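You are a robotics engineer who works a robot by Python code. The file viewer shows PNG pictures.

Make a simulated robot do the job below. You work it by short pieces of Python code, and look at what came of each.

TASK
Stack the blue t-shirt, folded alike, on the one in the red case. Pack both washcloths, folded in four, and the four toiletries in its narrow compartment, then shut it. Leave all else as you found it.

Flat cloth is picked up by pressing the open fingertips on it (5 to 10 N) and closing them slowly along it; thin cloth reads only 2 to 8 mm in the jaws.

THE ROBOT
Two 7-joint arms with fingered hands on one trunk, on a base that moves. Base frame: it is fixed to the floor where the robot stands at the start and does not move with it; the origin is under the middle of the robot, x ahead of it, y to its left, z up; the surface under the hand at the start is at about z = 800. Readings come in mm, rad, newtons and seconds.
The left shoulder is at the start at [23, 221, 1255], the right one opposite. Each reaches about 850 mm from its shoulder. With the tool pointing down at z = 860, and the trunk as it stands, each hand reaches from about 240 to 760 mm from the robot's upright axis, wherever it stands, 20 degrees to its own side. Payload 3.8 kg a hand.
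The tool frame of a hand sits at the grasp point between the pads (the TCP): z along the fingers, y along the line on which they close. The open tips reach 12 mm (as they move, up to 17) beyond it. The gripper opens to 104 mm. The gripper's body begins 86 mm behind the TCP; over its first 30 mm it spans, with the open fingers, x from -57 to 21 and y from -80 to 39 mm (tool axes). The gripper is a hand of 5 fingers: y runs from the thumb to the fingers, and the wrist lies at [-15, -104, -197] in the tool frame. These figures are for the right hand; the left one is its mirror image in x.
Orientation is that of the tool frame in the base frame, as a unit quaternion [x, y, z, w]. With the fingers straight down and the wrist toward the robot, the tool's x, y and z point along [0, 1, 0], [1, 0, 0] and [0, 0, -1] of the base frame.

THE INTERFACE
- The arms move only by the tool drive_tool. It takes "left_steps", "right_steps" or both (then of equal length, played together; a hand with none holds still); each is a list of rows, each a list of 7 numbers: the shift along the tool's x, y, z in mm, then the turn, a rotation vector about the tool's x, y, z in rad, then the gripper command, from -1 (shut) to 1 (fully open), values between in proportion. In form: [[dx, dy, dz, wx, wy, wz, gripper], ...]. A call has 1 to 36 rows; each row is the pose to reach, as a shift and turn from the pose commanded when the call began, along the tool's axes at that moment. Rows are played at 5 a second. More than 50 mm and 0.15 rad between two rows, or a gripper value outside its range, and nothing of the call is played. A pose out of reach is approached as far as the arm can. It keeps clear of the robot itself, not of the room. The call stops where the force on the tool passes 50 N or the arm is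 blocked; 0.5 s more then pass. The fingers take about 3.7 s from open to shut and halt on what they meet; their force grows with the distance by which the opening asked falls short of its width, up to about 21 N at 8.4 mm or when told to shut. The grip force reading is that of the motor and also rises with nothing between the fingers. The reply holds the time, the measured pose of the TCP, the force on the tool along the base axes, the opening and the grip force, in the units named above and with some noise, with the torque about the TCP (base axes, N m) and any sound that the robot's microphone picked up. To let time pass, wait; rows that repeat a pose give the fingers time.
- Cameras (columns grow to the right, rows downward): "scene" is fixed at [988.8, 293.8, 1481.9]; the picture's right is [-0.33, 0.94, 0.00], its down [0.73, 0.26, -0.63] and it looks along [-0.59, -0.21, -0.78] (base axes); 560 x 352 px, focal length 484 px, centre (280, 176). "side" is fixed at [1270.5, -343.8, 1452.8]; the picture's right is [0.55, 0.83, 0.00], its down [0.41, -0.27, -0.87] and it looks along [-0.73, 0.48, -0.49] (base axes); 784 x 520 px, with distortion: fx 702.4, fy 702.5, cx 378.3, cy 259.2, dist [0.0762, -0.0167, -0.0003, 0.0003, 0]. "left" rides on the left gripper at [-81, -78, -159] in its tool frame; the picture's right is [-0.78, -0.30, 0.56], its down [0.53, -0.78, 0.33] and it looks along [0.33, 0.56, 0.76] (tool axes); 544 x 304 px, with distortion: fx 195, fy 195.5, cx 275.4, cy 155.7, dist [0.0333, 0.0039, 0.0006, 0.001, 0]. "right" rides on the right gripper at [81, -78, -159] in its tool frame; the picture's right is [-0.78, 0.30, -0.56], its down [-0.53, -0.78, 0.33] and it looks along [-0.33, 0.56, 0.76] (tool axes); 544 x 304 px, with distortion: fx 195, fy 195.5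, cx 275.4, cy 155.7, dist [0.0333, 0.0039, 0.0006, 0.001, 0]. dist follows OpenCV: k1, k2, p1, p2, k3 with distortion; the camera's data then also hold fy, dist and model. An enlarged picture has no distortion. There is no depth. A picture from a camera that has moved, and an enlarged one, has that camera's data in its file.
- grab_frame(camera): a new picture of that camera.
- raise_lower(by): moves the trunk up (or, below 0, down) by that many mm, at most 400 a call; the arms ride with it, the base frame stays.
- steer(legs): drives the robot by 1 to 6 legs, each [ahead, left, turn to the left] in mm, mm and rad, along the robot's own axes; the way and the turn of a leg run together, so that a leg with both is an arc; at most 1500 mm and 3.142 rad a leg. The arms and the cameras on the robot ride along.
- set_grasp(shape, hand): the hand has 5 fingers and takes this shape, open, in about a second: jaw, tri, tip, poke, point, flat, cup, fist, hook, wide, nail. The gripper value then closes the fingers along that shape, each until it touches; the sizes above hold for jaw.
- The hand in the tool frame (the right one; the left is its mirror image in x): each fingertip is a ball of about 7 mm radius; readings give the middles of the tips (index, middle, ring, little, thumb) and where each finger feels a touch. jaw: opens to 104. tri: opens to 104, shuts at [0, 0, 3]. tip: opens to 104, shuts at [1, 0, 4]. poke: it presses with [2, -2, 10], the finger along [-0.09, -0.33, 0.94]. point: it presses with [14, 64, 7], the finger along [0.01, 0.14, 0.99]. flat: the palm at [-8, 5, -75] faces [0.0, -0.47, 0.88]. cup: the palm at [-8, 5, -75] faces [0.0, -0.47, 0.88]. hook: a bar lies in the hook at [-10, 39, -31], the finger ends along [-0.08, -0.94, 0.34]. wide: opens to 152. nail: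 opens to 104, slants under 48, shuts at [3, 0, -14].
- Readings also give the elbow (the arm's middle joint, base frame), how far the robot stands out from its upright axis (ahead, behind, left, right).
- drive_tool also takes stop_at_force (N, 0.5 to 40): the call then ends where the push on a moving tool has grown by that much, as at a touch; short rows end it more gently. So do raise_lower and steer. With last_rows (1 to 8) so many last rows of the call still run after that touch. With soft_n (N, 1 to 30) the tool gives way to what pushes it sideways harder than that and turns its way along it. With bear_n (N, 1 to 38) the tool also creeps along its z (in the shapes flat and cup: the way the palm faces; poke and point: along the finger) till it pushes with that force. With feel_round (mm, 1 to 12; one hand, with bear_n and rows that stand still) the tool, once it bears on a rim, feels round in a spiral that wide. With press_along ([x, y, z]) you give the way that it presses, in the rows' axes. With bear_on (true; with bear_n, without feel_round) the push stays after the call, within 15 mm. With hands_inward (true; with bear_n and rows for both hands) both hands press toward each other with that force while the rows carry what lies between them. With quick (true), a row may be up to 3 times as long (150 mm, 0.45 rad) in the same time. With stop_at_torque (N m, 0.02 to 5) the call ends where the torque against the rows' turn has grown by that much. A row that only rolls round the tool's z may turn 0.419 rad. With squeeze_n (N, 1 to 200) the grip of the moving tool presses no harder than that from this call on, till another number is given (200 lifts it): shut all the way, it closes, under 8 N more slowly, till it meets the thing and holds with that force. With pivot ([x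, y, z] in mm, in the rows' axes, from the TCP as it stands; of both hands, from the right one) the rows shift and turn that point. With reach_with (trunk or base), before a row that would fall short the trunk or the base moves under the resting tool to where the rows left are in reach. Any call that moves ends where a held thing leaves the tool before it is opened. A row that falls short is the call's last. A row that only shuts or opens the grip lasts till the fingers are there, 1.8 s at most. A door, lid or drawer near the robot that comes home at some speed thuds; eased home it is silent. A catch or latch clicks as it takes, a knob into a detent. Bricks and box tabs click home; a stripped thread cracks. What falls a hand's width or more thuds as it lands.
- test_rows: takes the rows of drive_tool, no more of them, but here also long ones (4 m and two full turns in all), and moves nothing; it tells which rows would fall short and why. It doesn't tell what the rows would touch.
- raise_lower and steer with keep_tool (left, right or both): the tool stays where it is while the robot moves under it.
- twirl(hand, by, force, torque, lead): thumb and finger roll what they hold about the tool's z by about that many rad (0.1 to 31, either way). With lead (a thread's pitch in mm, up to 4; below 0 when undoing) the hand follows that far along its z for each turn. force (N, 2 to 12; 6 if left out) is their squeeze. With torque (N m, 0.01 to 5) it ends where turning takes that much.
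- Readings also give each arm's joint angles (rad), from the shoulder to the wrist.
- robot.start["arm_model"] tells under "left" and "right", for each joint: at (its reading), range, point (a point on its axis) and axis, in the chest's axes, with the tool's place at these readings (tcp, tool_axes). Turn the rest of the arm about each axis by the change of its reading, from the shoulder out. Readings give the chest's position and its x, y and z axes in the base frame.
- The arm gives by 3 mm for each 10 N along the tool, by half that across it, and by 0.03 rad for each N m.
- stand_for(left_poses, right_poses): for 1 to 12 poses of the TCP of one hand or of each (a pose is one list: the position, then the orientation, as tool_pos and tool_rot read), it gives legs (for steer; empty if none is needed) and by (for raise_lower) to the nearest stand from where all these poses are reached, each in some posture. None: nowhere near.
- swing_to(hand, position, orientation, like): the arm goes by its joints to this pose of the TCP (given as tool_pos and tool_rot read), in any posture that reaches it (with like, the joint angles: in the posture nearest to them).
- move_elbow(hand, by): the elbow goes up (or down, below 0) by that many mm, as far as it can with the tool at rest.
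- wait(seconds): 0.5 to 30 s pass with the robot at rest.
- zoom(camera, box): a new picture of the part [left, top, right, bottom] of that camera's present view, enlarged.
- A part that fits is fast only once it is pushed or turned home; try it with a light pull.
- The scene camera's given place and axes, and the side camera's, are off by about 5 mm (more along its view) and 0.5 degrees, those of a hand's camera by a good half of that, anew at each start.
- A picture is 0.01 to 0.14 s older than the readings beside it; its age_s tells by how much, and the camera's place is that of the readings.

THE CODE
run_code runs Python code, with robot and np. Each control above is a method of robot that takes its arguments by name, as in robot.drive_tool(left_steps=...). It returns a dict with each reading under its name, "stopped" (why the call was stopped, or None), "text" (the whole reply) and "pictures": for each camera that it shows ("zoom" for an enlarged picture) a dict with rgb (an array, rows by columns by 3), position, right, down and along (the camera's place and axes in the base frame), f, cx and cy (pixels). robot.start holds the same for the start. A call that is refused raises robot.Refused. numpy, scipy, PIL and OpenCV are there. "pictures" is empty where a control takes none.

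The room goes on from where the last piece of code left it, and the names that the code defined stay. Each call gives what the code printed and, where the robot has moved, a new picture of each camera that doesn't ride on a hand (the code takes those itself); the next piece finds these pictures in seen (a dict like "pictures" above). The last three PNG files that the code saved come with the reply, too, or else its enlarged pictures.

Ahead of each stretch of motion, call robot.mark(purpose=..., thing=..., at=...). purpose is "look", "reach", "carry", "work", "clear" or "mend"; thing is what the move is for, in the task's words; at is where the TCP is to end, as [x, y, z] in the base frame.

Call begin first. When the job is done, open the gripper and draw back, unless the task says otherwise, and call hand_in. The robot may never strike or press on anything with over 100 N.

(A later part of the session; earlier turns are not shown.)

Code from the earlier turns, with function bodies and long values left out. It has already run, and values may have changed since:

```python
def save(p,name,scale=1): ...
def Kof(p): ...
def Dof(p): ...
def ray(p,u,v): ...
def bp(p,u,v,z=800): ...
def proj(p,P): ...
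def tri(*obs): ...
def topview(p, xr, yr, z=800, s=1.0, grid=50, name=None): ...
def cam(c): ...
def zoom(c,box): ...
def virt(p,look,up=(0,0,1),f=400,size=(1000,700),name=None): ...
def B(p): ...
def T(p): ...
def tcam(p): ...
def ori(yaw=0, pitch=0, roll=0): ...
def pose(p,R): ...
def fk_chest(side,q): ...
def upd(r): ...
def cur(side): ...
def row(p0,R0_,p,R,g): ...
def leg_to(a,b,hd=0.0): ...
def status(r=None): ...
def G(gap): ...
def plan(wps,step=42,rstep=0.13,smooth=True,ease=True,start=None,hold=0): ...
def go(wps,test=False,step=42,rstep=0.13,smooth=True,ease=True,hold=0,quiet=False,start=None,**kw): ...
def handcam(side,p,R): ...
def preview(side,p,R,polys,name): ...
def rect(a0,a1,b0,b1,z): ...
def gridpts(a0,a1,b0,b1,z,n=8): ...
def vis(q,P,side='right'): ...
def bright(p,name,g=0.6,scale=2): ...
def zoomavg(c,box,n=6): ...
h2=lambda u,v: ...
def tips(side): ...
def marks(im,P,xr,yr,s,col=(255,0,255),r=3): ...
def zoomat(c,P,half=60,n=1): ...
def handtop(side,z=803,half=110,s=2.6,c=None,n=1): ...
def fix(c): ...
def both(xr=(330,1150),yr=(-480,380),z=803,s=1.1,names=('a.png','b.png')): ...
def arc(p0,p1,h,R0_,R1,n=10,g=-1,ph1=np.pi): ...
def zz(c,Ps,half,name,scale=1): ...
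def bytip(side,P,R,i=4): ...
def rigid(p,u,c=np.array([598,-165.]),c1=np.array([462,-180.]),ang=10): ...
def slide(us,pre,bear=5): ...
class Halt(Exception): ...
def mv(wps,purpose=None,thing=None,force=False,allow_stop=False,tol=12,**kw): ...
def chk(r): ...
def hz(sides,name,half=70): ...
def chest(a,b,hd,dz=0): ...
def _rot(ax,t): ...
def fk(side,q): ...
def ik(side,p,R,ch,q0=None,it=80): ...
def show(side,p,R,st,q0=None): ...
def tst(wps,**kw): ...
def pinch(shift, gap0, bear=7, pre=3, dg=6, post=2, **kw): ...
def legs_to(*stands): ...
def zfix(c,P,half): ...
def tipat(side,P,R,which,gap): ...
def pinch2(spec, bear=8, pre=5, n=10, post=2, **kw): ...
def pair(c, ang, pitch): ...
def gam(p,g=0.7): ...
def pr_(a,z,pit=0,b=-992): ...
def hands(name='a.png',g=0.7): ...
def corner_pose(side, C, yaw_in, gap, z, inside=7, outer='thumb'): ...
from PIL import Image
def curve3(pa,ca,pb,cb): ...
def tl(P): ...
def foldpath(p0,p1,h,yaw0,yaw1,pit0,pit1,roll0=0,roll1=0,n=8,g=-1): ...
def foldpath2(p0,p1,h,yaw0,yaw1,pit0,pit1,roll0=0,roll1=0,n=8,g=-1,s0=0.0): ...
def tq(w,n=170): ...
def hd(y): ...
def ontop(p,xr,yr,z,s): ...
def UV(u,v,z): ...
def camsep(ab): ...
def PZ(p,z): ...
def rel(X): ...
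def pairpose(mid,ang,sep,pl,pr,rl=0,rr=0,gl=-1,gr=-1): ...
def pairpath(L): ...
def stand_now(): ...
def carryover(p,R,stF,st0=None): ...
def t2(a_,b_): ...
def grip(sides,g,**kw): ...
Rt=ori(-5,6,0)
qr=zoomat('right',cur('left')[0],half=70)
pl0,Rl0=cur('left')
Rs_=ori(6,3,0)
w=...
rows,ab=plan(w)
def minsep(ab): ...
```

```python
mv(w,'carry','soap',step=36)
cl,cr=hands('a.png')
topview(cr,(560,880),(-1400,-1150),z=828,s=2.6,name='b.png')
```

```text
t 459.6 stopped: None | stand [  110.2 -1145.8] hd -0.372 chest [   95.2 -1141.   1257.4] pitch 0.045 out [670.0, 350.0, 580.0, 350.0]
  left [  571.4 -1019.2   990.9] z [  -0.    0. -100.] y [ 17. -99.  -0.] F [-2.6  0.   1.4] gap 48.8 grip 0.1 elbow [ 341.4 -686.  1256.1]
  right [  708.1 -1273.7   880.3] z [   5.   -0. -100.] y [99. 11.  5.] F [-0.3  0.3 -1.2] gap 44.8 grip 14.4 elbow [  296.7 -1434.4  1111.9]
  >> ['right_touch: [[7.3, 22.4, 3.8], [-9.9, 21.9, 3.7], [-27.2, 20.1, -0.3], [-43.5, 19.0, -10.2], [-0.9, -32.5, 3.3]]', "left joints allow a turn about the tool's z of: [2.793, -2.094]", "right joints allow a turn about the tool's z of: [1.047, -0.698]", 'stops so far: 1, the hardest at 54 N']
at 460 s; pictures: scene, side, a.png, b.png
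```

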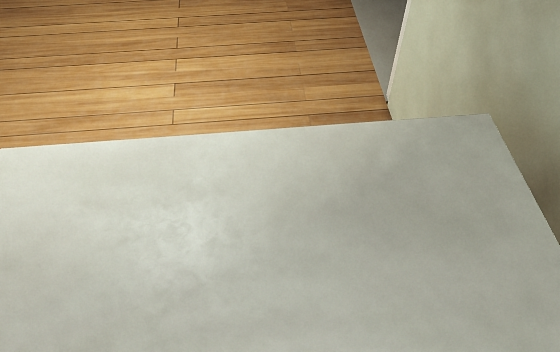

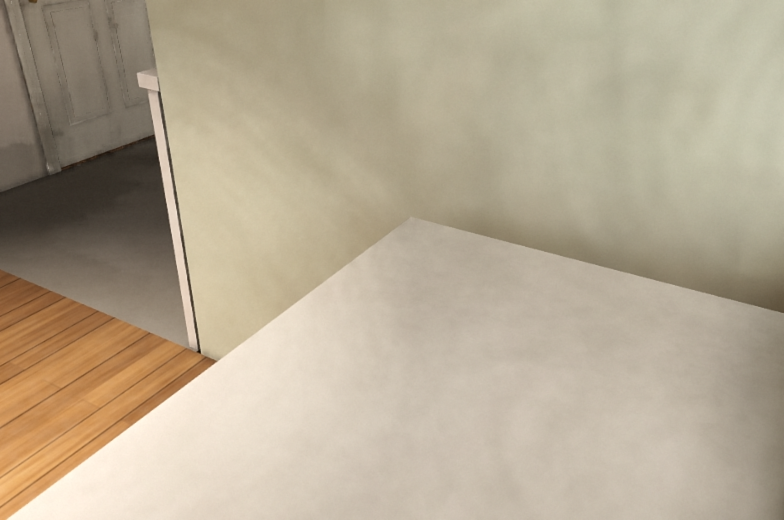

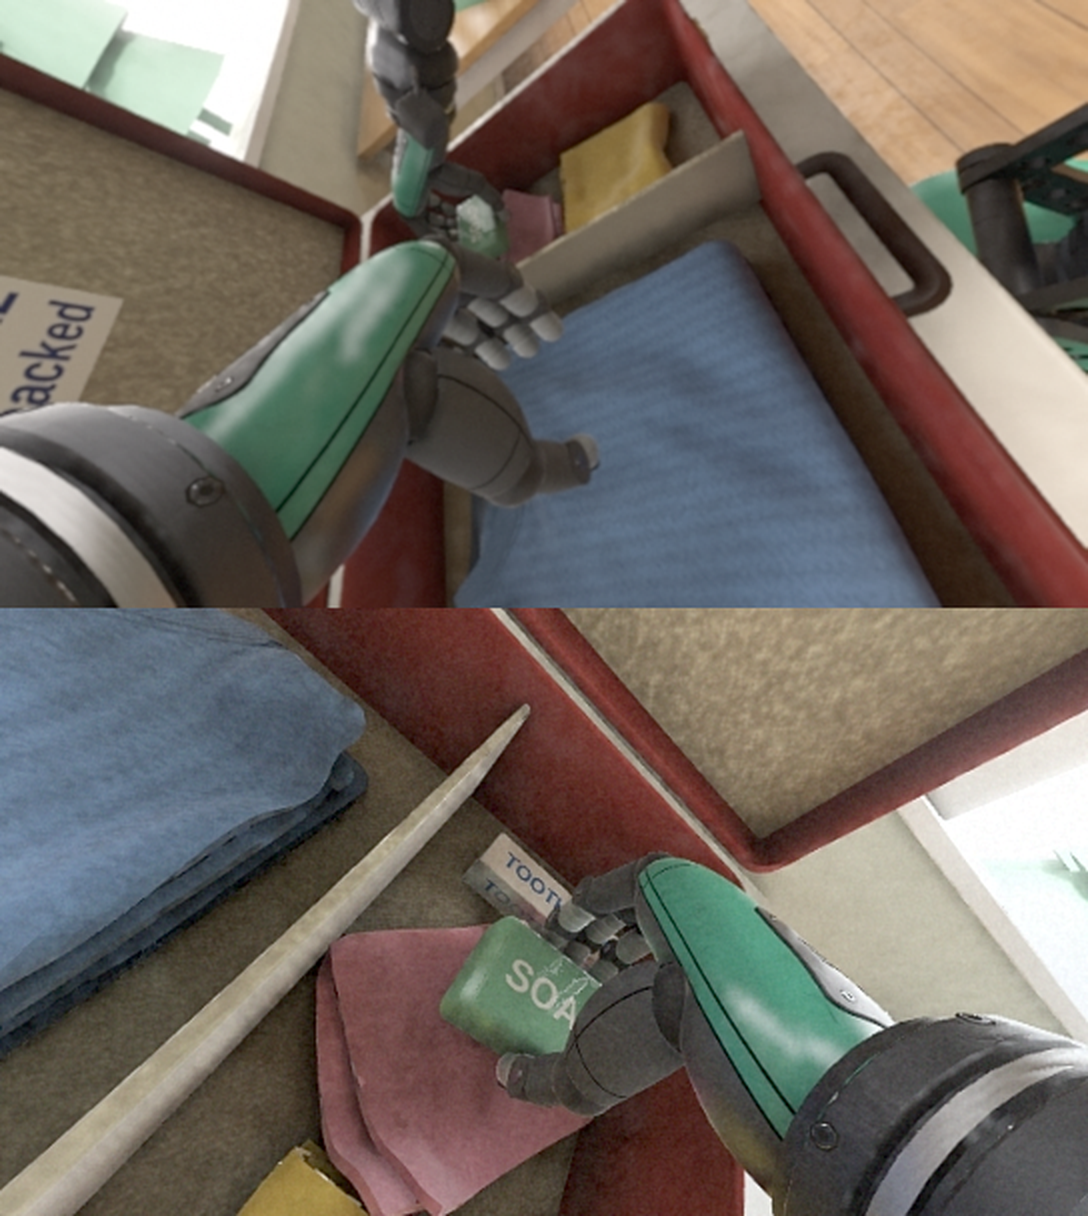

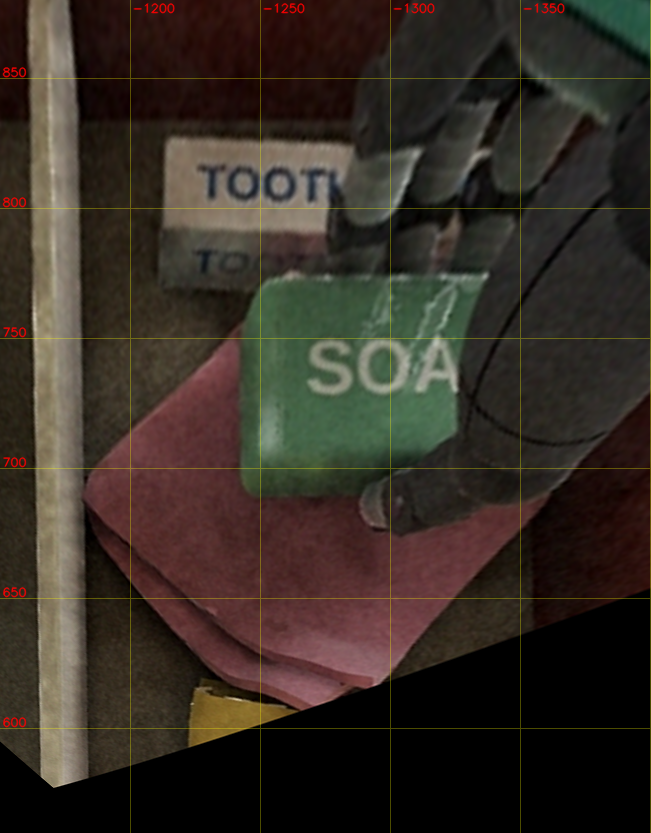

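```python
mv({'right':[(np.array([704,-1274,840.]),ori(6,0,0),-1)]},'carry','soap',step=12,allow_stop=True,stop_at_force=3)
cl,cr=hands('a.png')
```

```text
t 461.8 stopped: stopped in row 5 (right hand): the force on the tool changed by as much as was asked; the commanded pose now lies on the row's line, as far along as the tool got | stand [  110.3 -1145.8] hd -0.372 chest [   95.1 -1140.8  1257.4] pitch 0.045 out [670.0, 350.0, 580.0, 350.0]
  left [  571.6 -1019.    991.3] z [  -0.    0. -100.] y [ 17. -99.  -0.] F [-2.4  0.5  1.2] gap 48.8 grip 0.1 elbow [ 341.4 -686.  1256.1]
  right [  705.3 -1273.3   850.3] z [   1.    0. -100.] y [99. 11.  2.] F [ 0.9 -0.6  1. ] gap 44.8 grip 14.5 elbow [  298.4 -1418.8  1107. ]
  >> ['right_touch: [[7.3, 23.2, 3.8], [-10.3, 22.2, 4.2], [-27.2, 20.0, 0.5], [-42.6, 18.8, -11.2], [-0.8, -33.8, 3.3]]', "right joints allow a turn about the tool's z of: [0.698, -0.524]", 'stops so far: 1, the hardest at 54 N', "stopped in row 5 (right hand): the force on the tool changed by as much as was asked; the commanded pose now lies on the row's line, as far along as the tool got"]
at 462 s; pictures: scene, side, a.png
```

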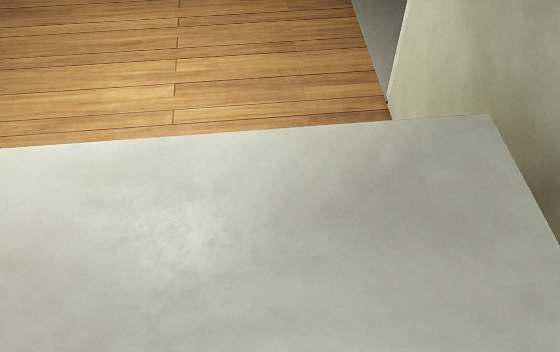

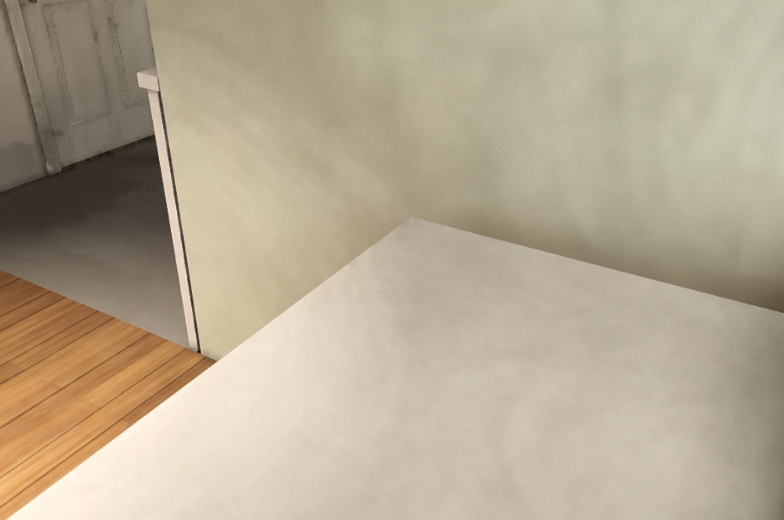

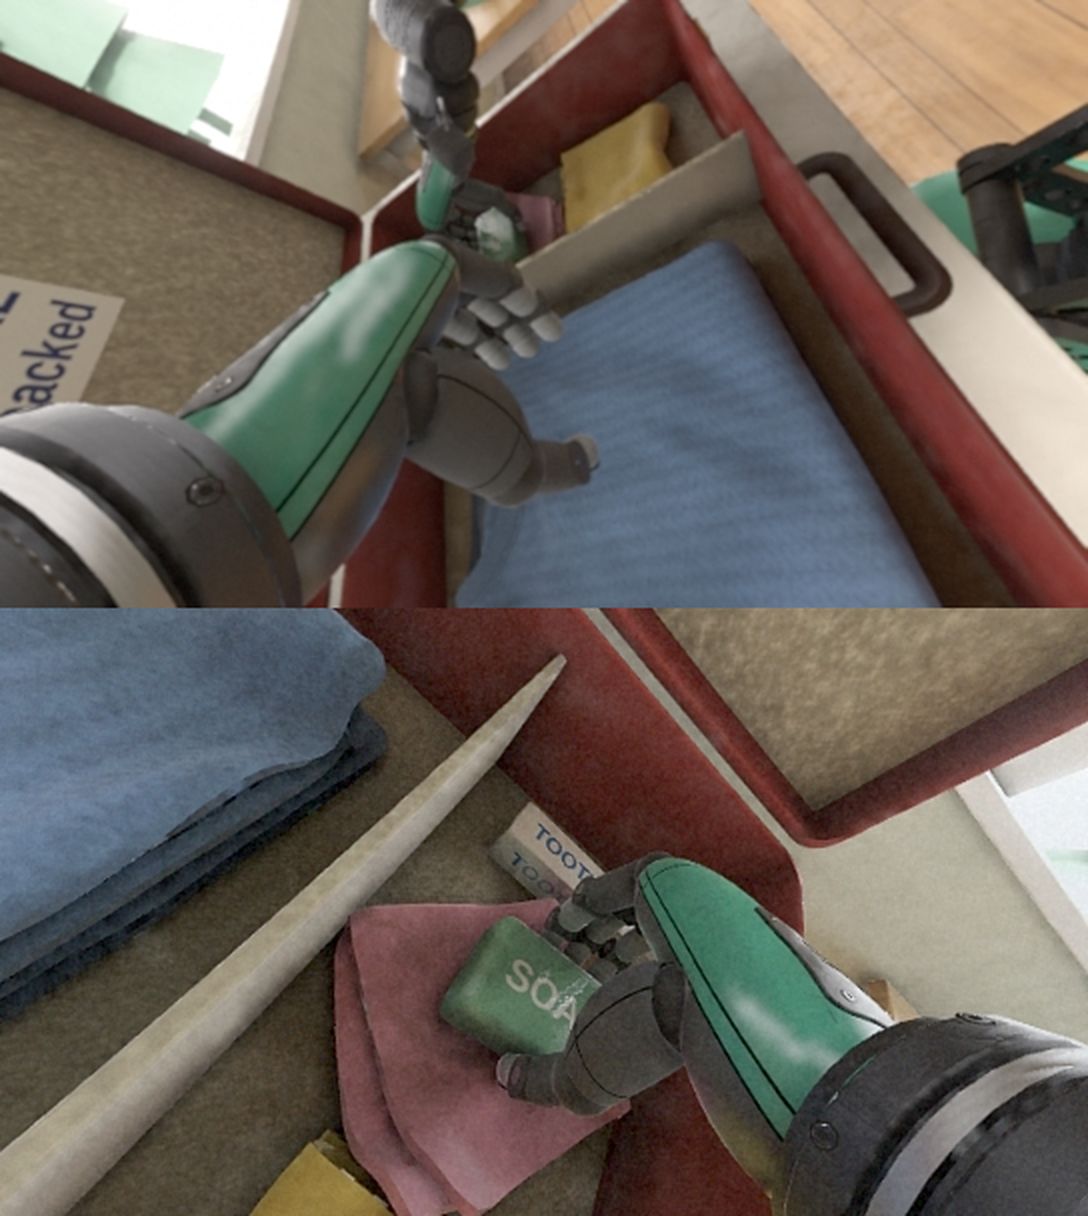

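```python
pr0,Rr0=cur('right')
ST3=(140,-690,4)
robot.mark(purpose='clear',thing='soap',at=[float(x) for x in B(PZ(pr0,970))])
grip(['right'],G(70))
pl1,Rl1=carryover((490,-665,975),ori(-75,0,0),ST3); pr1,Rr1=carryover((765,-715,975),ori(5,3,0),ST3); print(pl1,pr1)
pl0,Rl0=cur('left')
w={'left':[(pl0+np.array([-10,-15,0]),Rl0,G(52)),(pl0*0.6+pl1*0.4,ori(-88,0,0),G(58)),(pl1,Rl1,G(66))],
   'right':[(pr0+np.array([0,0,50]),Rr0,G(70)),(np.array([700,-1310,962.]),ori(0,2,0),G(76)),(pr1,Rr1,G(88))]}
print(tq(w,500)); rows,ab=plan(w); print(minsep(ab))
mv(w,'reach','hairbrush and cold cream',step=38)
robot.mark(purpose='reach',thing='hairbrush and cold cream',at=[float(x) for x in B((765,-715,975))])
cl0,cr0=hands('b.png')
r=upd(robot.steer(legs=legs_to((118,-920,-9),ST3))); status()
cl,cr=hands('a.png')
```

```text
t 463.1 stopped: None | stand [  110.3 -1145.7] hd -0.372 chest [   95.1 -1140.8  1257.4] pitch 0.045 out [680.0, 350.0, 580.0, 350.0]
  left [  571.6 -1018.8   991.4] z [  -0.    0. -100.] y [ 17. -99.  -0.] F [-2.2  0.   1.4] gap 48.8 grip 0.1 elbow [ 341.4 -686.  1256.1]
  right [  705.  -1273.3   849.4] z [   1.    0. -100.] y [99. 11.  1.] F [ 0.3 -0.3 -0.1] gap 70.3 grip 0.1 elbow [  299.2 -1416.8  1108.1]
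[]
[  437.4 -1272.7   975. ] [  664.7 -1435.4   975. ]
9 rows; every row is in reach
[140, 131, 131, 132, 136, 147, 161, 176, 184]
t 465.6 stopped: None | stand [  110.3 -1145.8] hd -0.372 chest [   95.3 -1141.   1257.1] pitch 0.045 out [690.0, 350.0, 460.0, 390.0]
  left [  437.7 -1273.4   975.9] z [   0.    0. -100.] y [-17. -98.  -0.] F [-2.7  0.1  1.8] gap 65.7 grip 0.1 elbow [ 440.7 -854.3 1096.9]
  right [  662.9 -1436.    974.6] z [   5.   -2. -100.] y [ 94. -35.   5.] F [0.5 0.1 0.5] gap 90.2 grip 0.0 elbow [  249.3 -1536.9  1128. ]
  >> ["left joints allow a turn about the tool's z of: [1.92, -1.571]", "right joints allow a turn about the tool's z of: [1.396, -1.571]", 'stops so far: 1, the hardest at 54 N']
t 469.7 stopped: None | stand [ 137.3 -689.3] hd 0.075 chest [ 122.1 -690.3 1257.2] pitch 0.045 out [690.0, 350.0, 460.0, 390.0]
  left [ 488.2 -662.4  975.4] z [   0.    0. -100.] y [ 27. -96.  -0.] F [-2.4 -0.7  1.4] gap 65.7 grip 0.1 elbow [ 310.1 -282.5 1097. ]
  right [ 761.8 -712.7  974.8] z [   5.    0. -100.] y [100.   8.   5.] F [ 0.4 -0.2 -0.3] gap 90.2 grip 0.0 elbow [ 431.8 -981.3 1127.9]
at 470 s; pictures: scene, side, b.png, a.png
```

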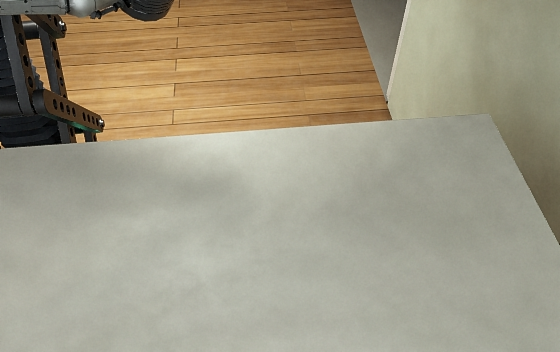

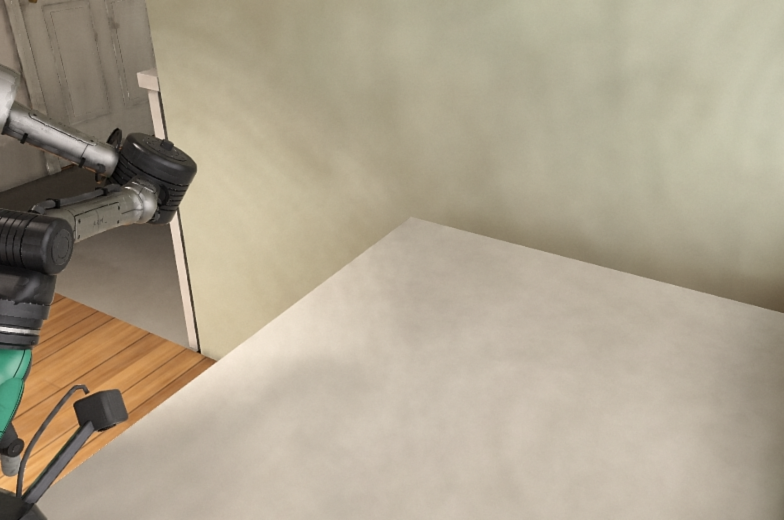

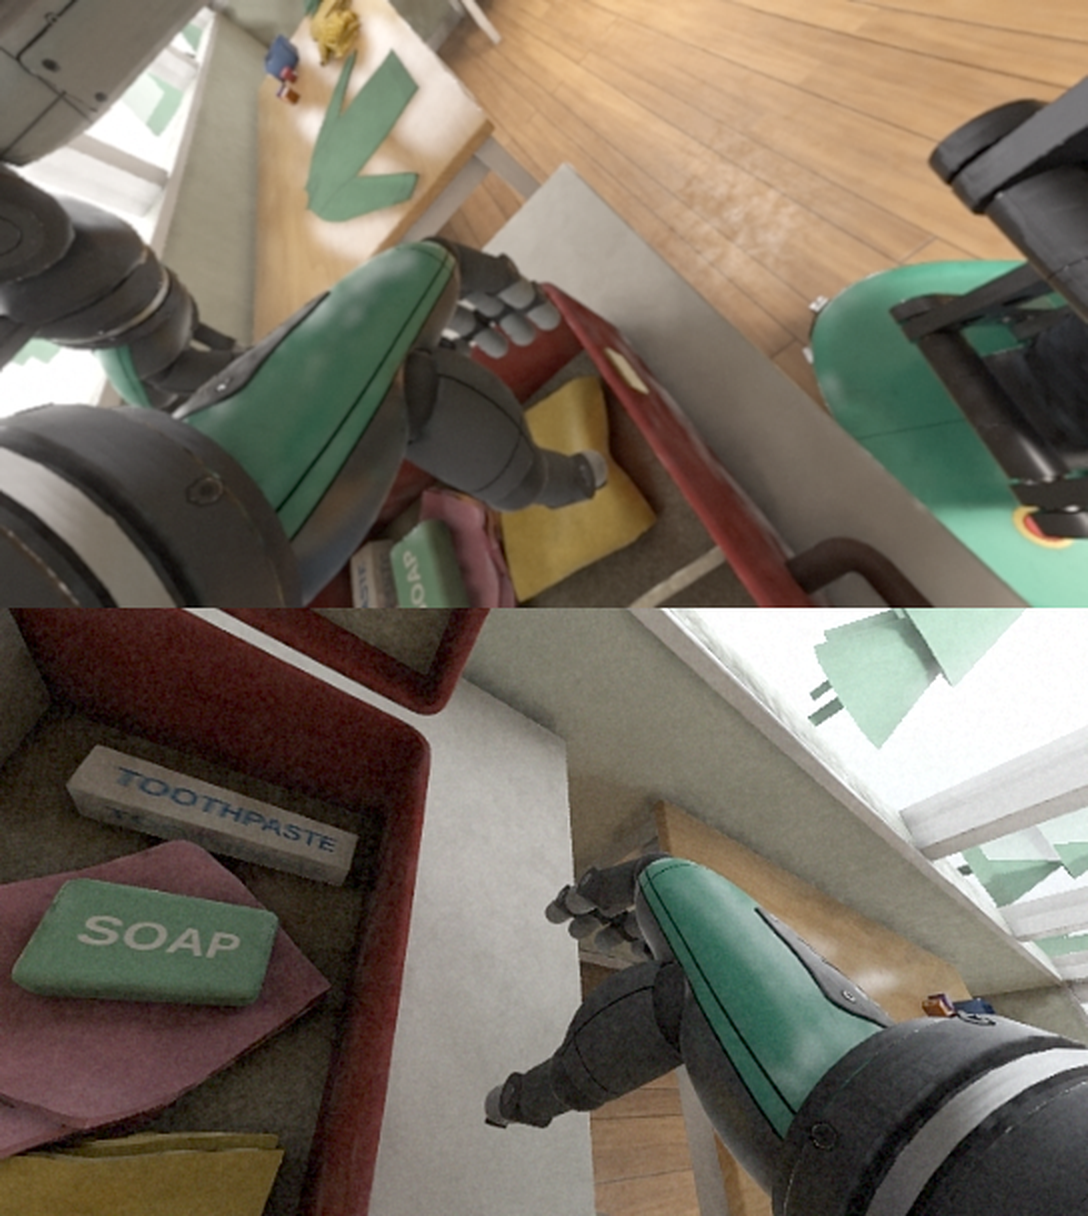

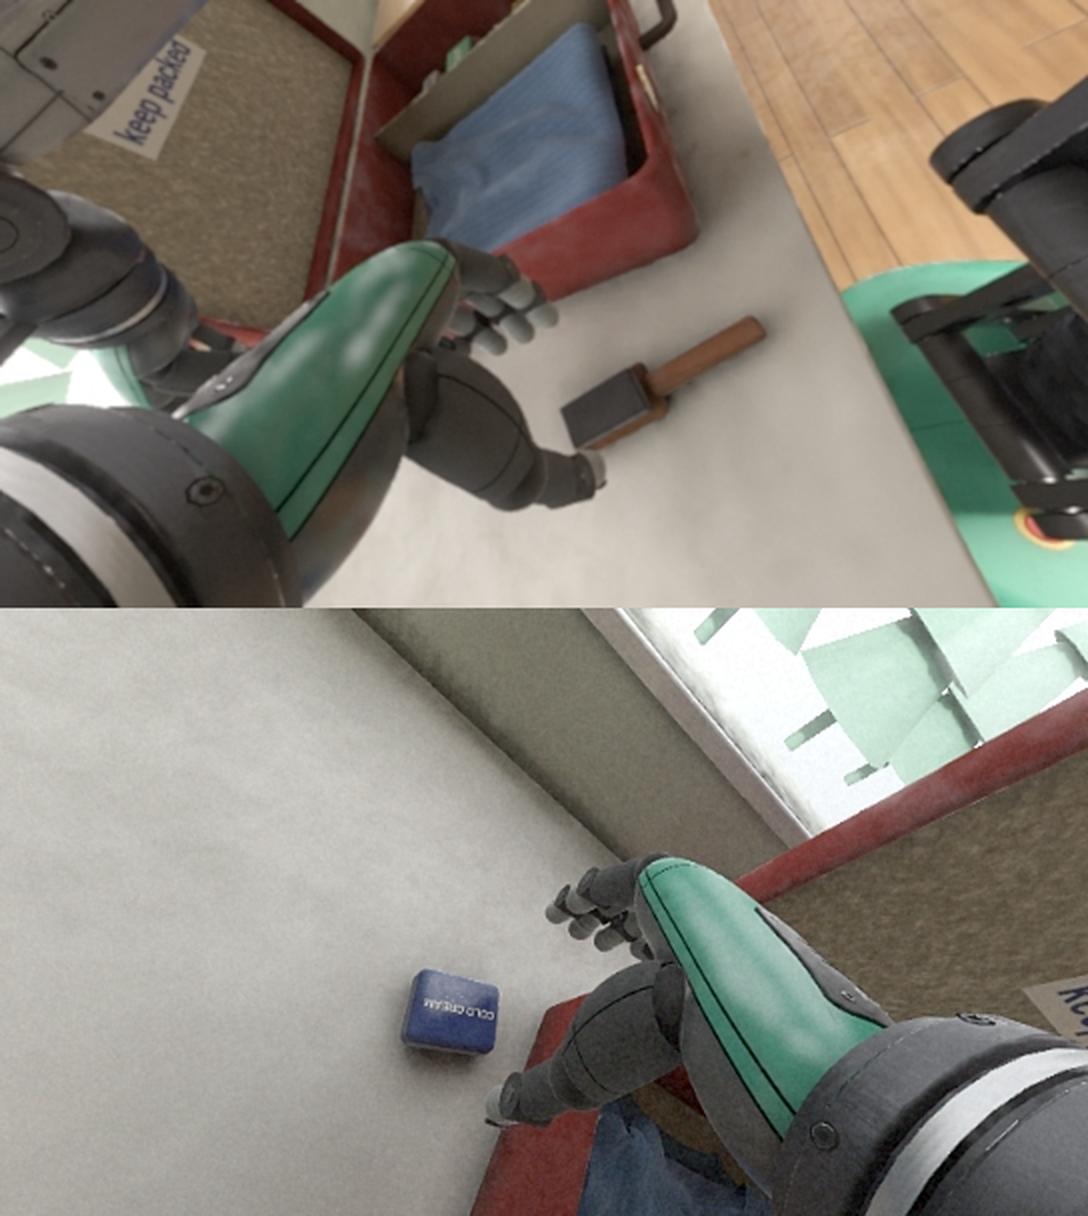

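```python
ql=zoomat('left',np.array([500,-690,812]),half=70,n=2); qr=zoomat('right',np.array([790,-715,820]),half=50,n=2)
a_=topview(ql,(390,620),(-760,-620),z=812,s=4,grid=20); b_=topview(qr,(720,860),(-790,-650),z=829,s=4,grid=20)
A_=np.array(a_); B_=np.array(b_); pad=np.zeros((A_.shape[0]-B_.shape[0],B_.shape[1],3),np.uint8)
Image.fromarray((255*(np.hstack([A_,np.vstack([B_,pad])])/255.)**0.75).astype(np.uint8)).save('a.png')
bright(ql,'b.png',0.7,2); bright(qr,'c.png',0.7,1.6)
```

```text
at 470 s; pictures: a.png, b.png, c.png
```

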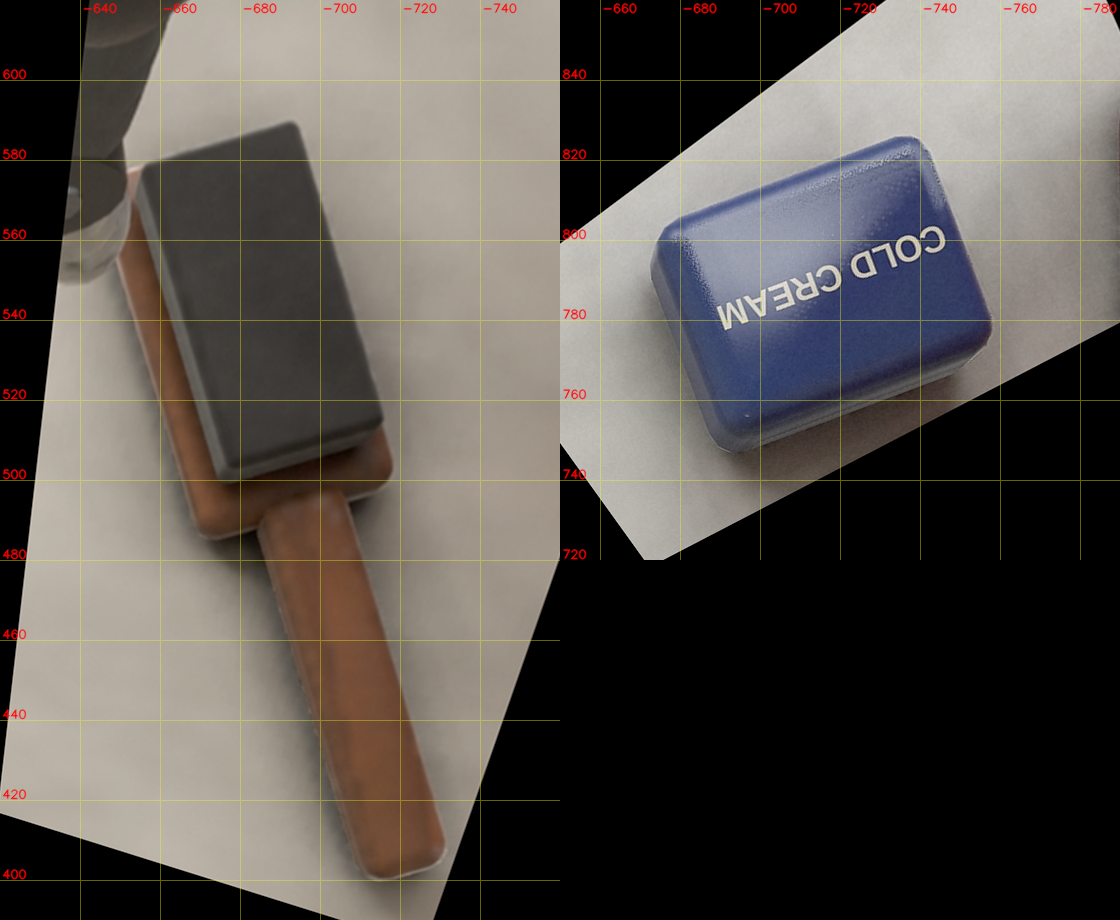

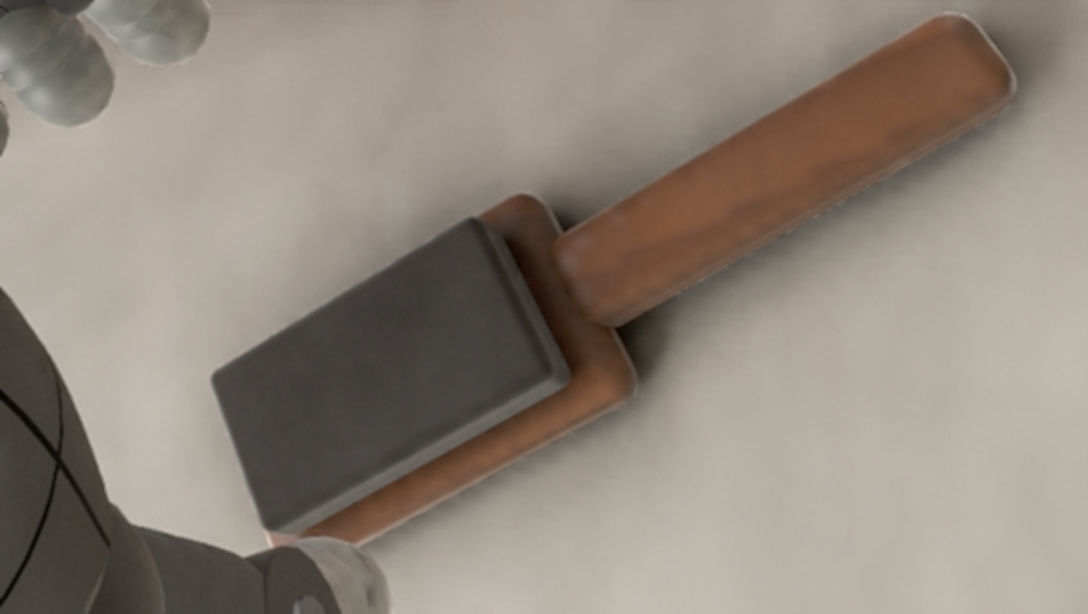

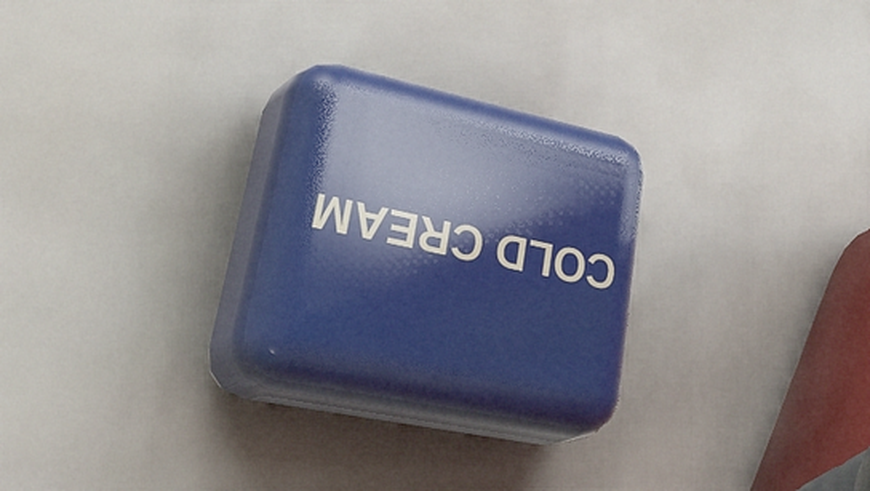

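```python
print('case wall bottom',bp(cr,545/2,(1012-608)/2,803),bp(cr,470/2,(1212-608)/2,803),'top',bp(cr,600/2,(1110-608)/2,910),bp(cr,575/2,(1212-608)/2,910))
Rb=ori(-74,0,0); Rc=ori(21,2,-3)
w={'left':[(np.array([512,-684,880.]),Rb,G(76)),(np.array([514,-686,828.]),Rb,G(76))],'right':[(np.array([784,-709,885.]),Rc,G(84)),(np.array([786,-709,836.]),Rc,G(84))]}
print(tq(w,500)); rows,ab=plan(w); print(minsep(ab))
print(tq({'right':w['right']+[(np.array([786,-709,822.]),Rc,G(84))]},500))
```

```text
case wall bottom [ 846.6 -803.   803. ] [ 679.  -805.2  803. ] top [ 752.9 -813.9  910. ] [ 696.4 -813.4  910. ]
5 rows; every row is in reach
[180, 174, 168, 168, 168]
5 rows; every row is in reach
at 470 s; pictures: scene, side
```

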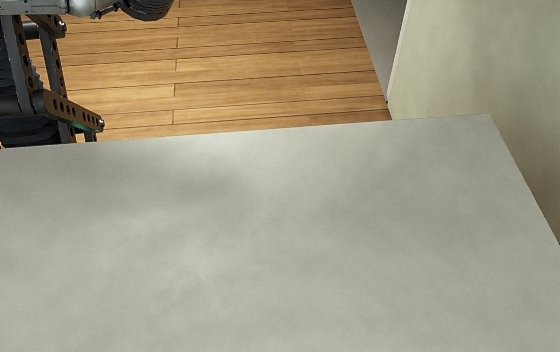

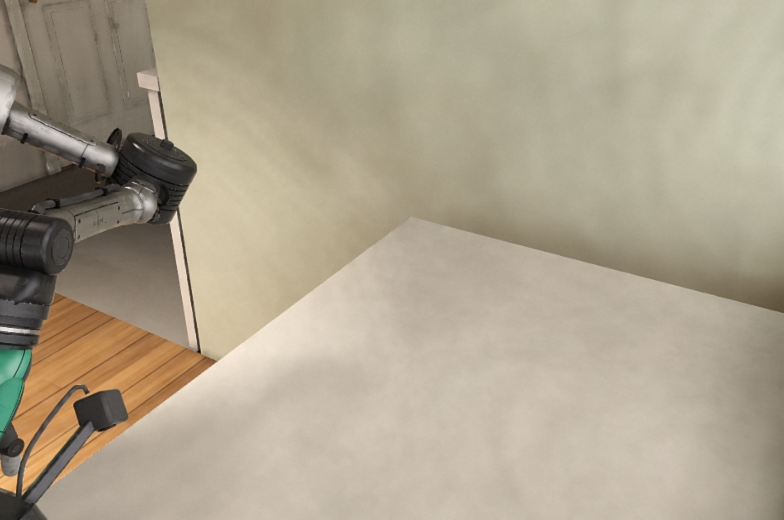

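```python
w={'left':[(np.array([512,-684,880.]),Rb,G(76)),(np.array([514,-686,815.]),Rb,G(76))],'right':[(np.array([784,-709,885.]),Rc,G(84)),(np.array([786,-709,824.]),Rc,G(84))]}
mv(w,'reach','hairbrush and cold cream',step=32)
print(tips('left')); print(tips('right'))
hz(['left','right'],'a.png',half=110)
```

```text
t 471.4 stopped: None | stand [ 137.3 -689.6] hd 0.075 chest [ 122.3 -690.1 1257.2] pitch 0.045 out [720.0, 350.0, 430.0, 350.0]
  left [ 513.7 -686.2  814.8] z [   0.    0. -100.] y [ 27. -96.  -0.] F [-3.  -0.7  2.1] gap 75.6 grip 0.0 elbow [ 295.9 -324.5 1047. ]
  right [ 786.3 -708.7  824.2] z [   5.   -4. -100.] y [93. 35.  3.] F [ 0.6 -0.2 -0.1] gap 83.0 grip 0.0 elbow [ 420.4 -936.2 1094. ]
  >> ["left joints allow a turn about the tool's z of: [2.269, -2.443]", "right joints allow a turn about the tool's z of: [1.047, -0.698]", 'stops so far: 1, the hardest at 54 N']
[[ 520.1 -730.5  810.1]
 [ 536.6 -727.   810.4]
 [ 553.  -721.3  814.4]
 [ 565.9 -716.8  827.5]
 [ 501.1 -642.8  812.5]]
[[ 829.6 -685.7  820.4]
 [ 835.6 -702.   822.7]
 [ 843.  -716.6  826.3]
 [ 847.3 -730.5  843.3]
 [ 739.2 -726.5  819.9]]
at 471 s; pictures: scene, side, a.png
```

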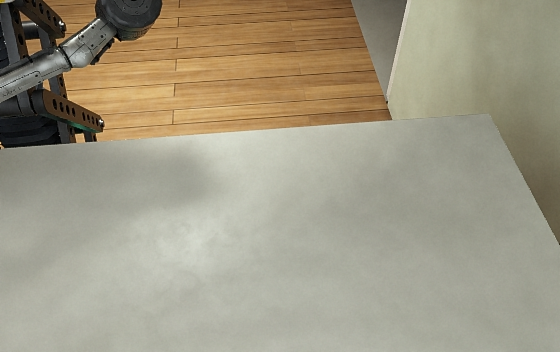

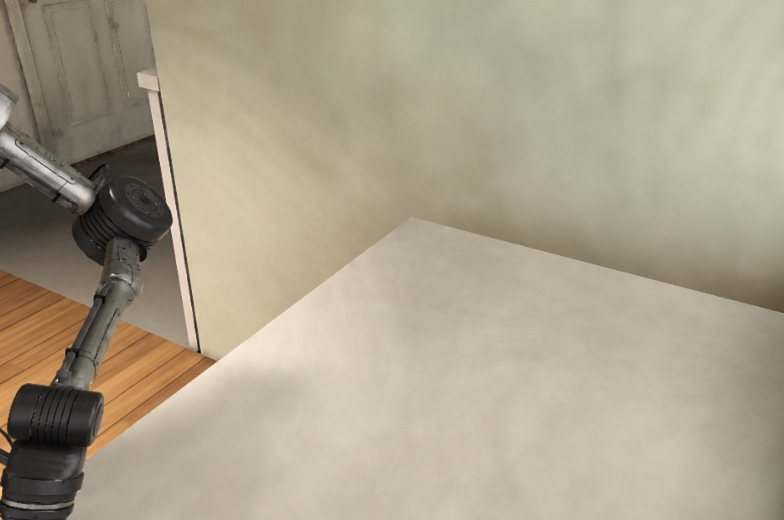

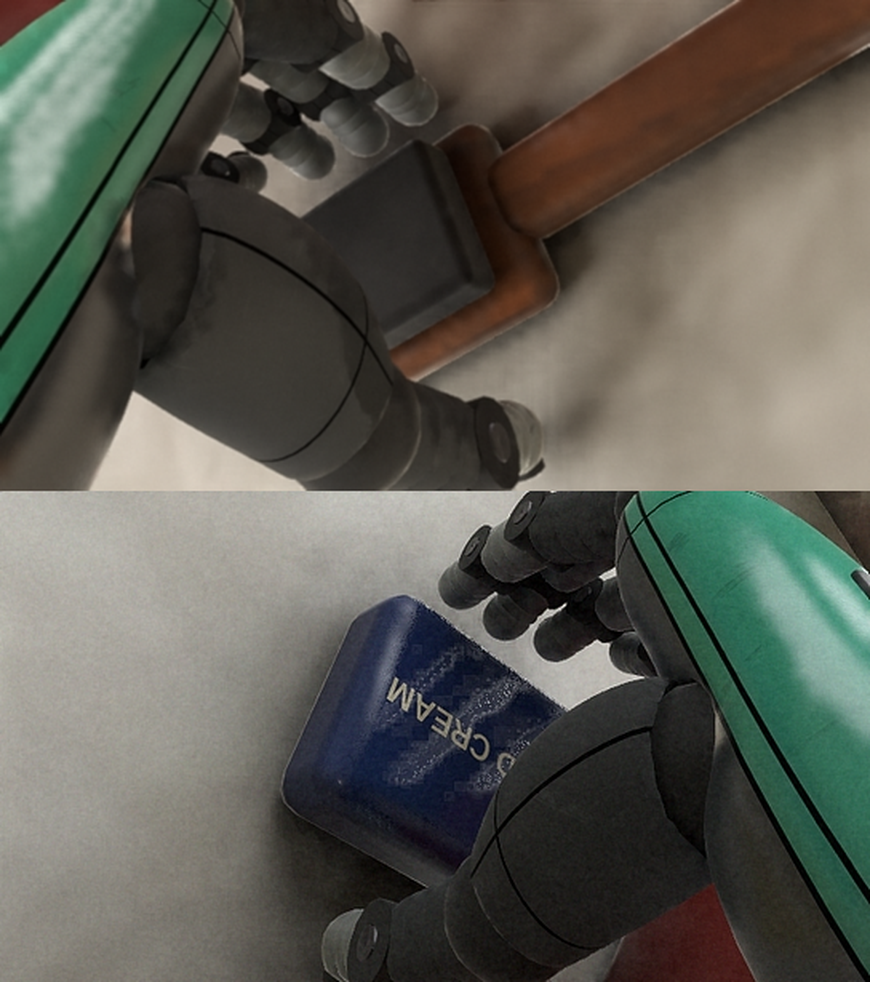

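```python
pl0,Rl0=cur('left'); pr0,Rr0=cur('right')
go({'left':[(PZ(pl0,810.5),ori(-74,2,0),G(66))],'right':[(PZ(pr0,823),Rr0,G(74))]},ease=False,quiet=True)
grip(['left','right'],-1.0,squeeze_n=14)
print(tips('left')); print(tips('right'))
hz(['left','right'],'a.png',half=110)
```

```text
t 473.5 stopped: None | stand [ 137.3 -689.6] hd 0.075 chest [ 122.1 -690.1 1257.2] pitch 0.045 out [720.0, 350.0, 430.0, 350.0]
  left [ 514.5 -685.2  811.7] z [   1.   -3. -100.] y [ 28. -96.   3.] F [-2.  -0.7  5.2] gap 46.5 grip 14.4 elbow [ 290.5 -322.1 1046. ]
  right [ 786.3 -709.1  822.6] z [   5.   -4. -100.] y [94. 35.  3.] F [ 0.5 -0.   0.2] gap 54.0 grip 13.9 elbow [ 420.9 -935.4 1093.1]
['left_touch: [[-5.9, 26.5, 4.0], [11.3, 26.6, 4.2], [26.7, 27.1, 0.0], -, [-1.1, -26.0, 5.8]]', 'right_touch: [[5.6, 32.4, 4.0], [-11.5, 30.1, 4.1], [-27.5, 29.5, -0.1], -, [0.9, -28.6, 3.0]]']
[[ 518.  -717.6  808.3]
 [ 534.4 -713.5  808.9]
 [ 549.7 -709.1  811.9]
 [ 563.  -699.6  824.8]
 [ 505.  -657.2  808. ]]
[[ 816.6 -691.1  819.9]
 [ 823.3 -707.3  819.8]
 [ 827.9 -723.3  824.7]
 [ 830.2 -736.8  837.7]
 [ 753.9 -720.5  817.8]]
at 474 s; pictures: scene, side, a.png
```

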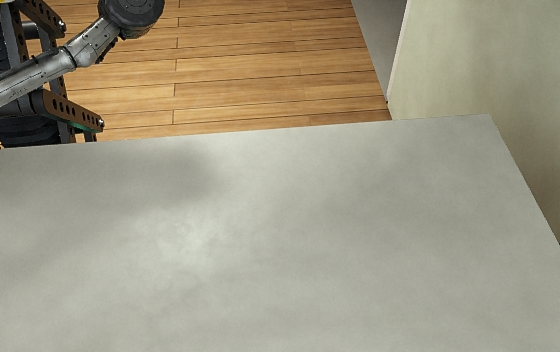

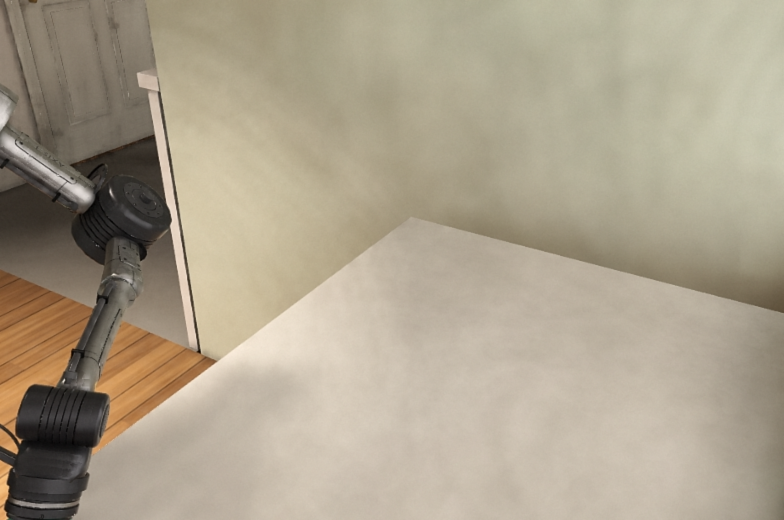

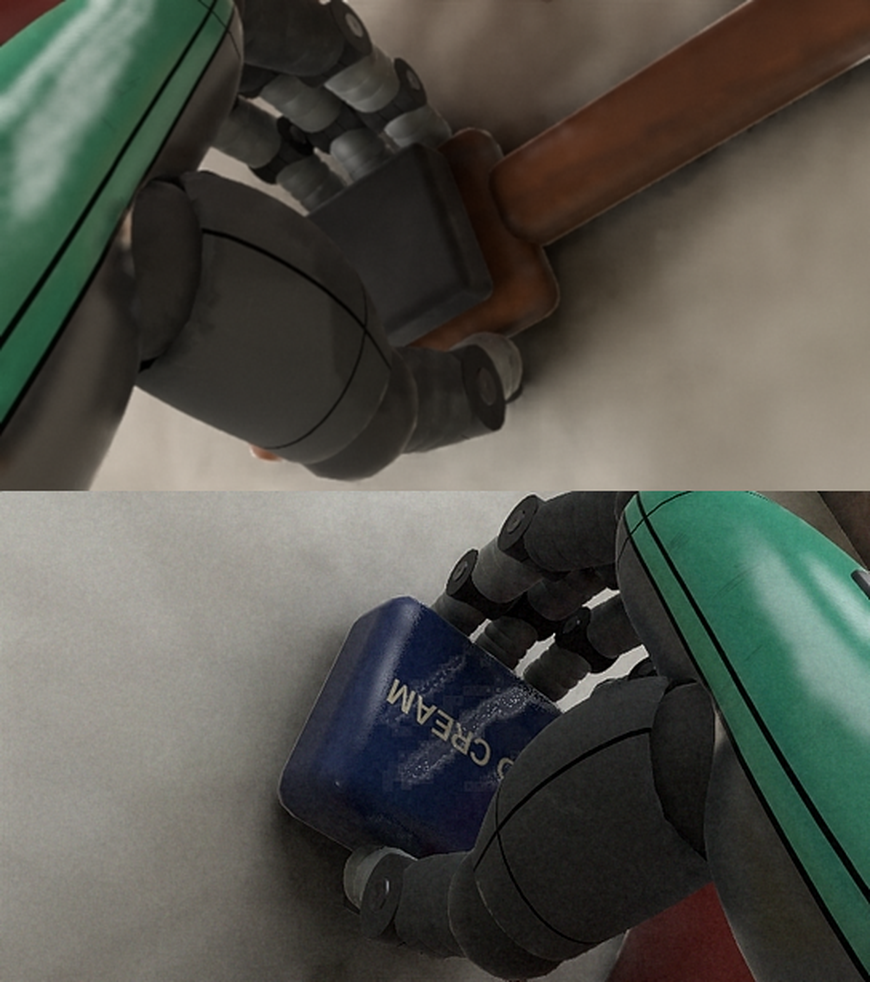

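```python
ST4=(110,-1115,-4)
pl1,Rl1=carryover((565,-1240,975),ori(-90,0,0),ST4); pr1,Rr1=carryover((560,-1440,975),ori(5,0,-3),ST4); print(pl1,pr1)
pl0,Rl0=cur('left'); pr0,Rr0=cur('right')
w={'left':[(pl0+np.array([0,0,45]),Rl0,-1),(np.array([525,-692,945.]),ori(-76,0,0),-1),(pl1,Rl1,-1)],
   'right':[(pr0+np.array([-2,0,55]),Rr0,-1),(np.array([765,-750,965.]),ori(19,1,-3),-1),(pr1,Rr1,-1)]}
print(tq(w,500)); rows,ab=plan(w); print(minsep(ab))
for l,r in zip(ab['left'],ab['right']): print(np.round(l[0]),np.round(r[0]))
```

```text
[ 605.6 -747.5  975. ] [ 629.6 -946.1  975. ]
11 rows; every row is in reach
[171, 169, 164, 156, 132, 106, 89, 90, 108, 137, 154]
[ 514. -685.  827.] [ 786. -709.  842.]
[ 514. -685.  861.] [ 784. -709.  882.]
[ 517. -687.  897.] [ 779. -718.  920.]
[ 521. -690.  932.] [ 772. -736.  954.]
[ 531. -696.  952.] [ 755. -768.  968.]
[ 543. -704.  962.] [ 734. -801.  971.]
[ 556. -713.  968.] [ 712. -834.  973.]
[ 570. -723.  972.] [ 688. -866.  974.]
[ 584. -733.  974.] [ 665. -898.  975.]
[ 598. -742.  975.] [ 641. -930.  975.]
[ 606. -747.  975.] [ 630. -946.  975.]
at 474 s; pictures: scene, side
```

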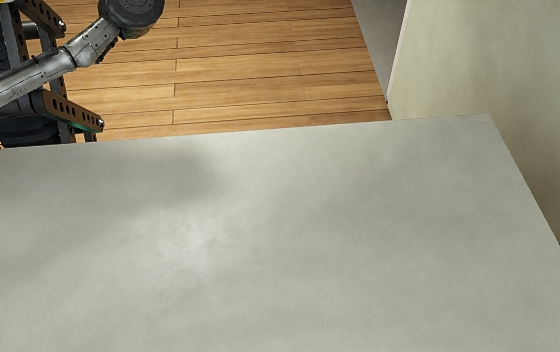

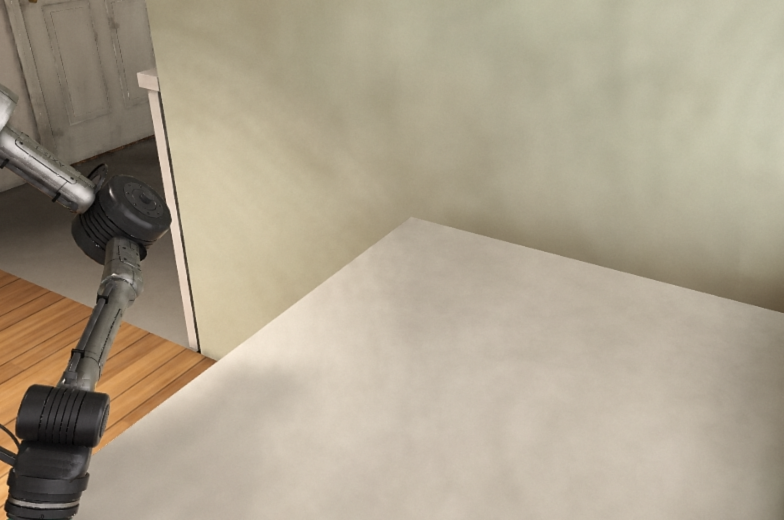

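```python
pl1,Rl1=carryover((520,-1175,975),ori(-88,0,0),ST4); print(pl1)
w={'left':[(pl0+np.array([-2,0,45]),Rl0,-1),(np.array([505,-680,930.]),ori(-75,0,0),-1),(np.array([510,-678,965.]),ori(-77,0,0),-1),(pl1,Rl1,-1)],
   'right':[(pr0+np.array([-2,0,55]),Rr0,-1),(np.array([772,-750,965.]),ori(19,1,-3),-1),(np.array([715,-880,975.]),ori(16,0,-3),-1),(pr1,Rr1,-1)]}
print(tq(w,500)); rows,ab=plan(w); print(minsep(ab))
if min(minsep(ab))>130:
    mv(w,'carry','hairbrush and cold cream',step=36)
    cl,cr=hands('b.png')
```

```text
[ 551.7 -689.6  975. ]
11 rows; every row is in reach
[171, 172, 176, 180, 168, 162, 164, 169, 170, 177, 184]
t 476.6 stopped: None | stand [ 137.3 -689.6] hd 0.075 chest [ 122.2 -690.1 1257.7] pitch 0.045 out [540.0, 350.0, 420.0, 570.0]
  left [ 551.4 -690.2  974.7] z [   0.   -0. -100.] y [ 18. -98.   1.] F [-3.  -0.7  1.2] gap 46.2 grip 13.8 elbow [ 350.7 -330.  1097. ]
  right [ 630.4 -946.7  975. ] z [   1.   -5. -100.] y [97. 23. -0.] F [ 0.1 -0.  -1.3] gap 53.4 grip 14.3 elbow [  271.5 -1179.3  1198.9]
  >> ['left_touch: [[-6.1, 27.7, 3.8], [11.1, 26.5, 4.1], [27.2, 26.7, 0.1], -, [-1.0, -25.1, 2.2]]', 'right_touch: [[6.8, 30.1, 5.2], [-11.3, 30.1, 4.1], [-26.2, 30.3, -0.4], -, [-0.3, -29.9, 3.3]]', "left joints allow a turn about the tool's z of: [2.793, -1.745]", "right joints allow a turn about the tool's z of: [2.443, -3.316]", 'stops so far: 1, the hardest at 54 N']
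at 477 s; pictures: scene, side, b.png
```

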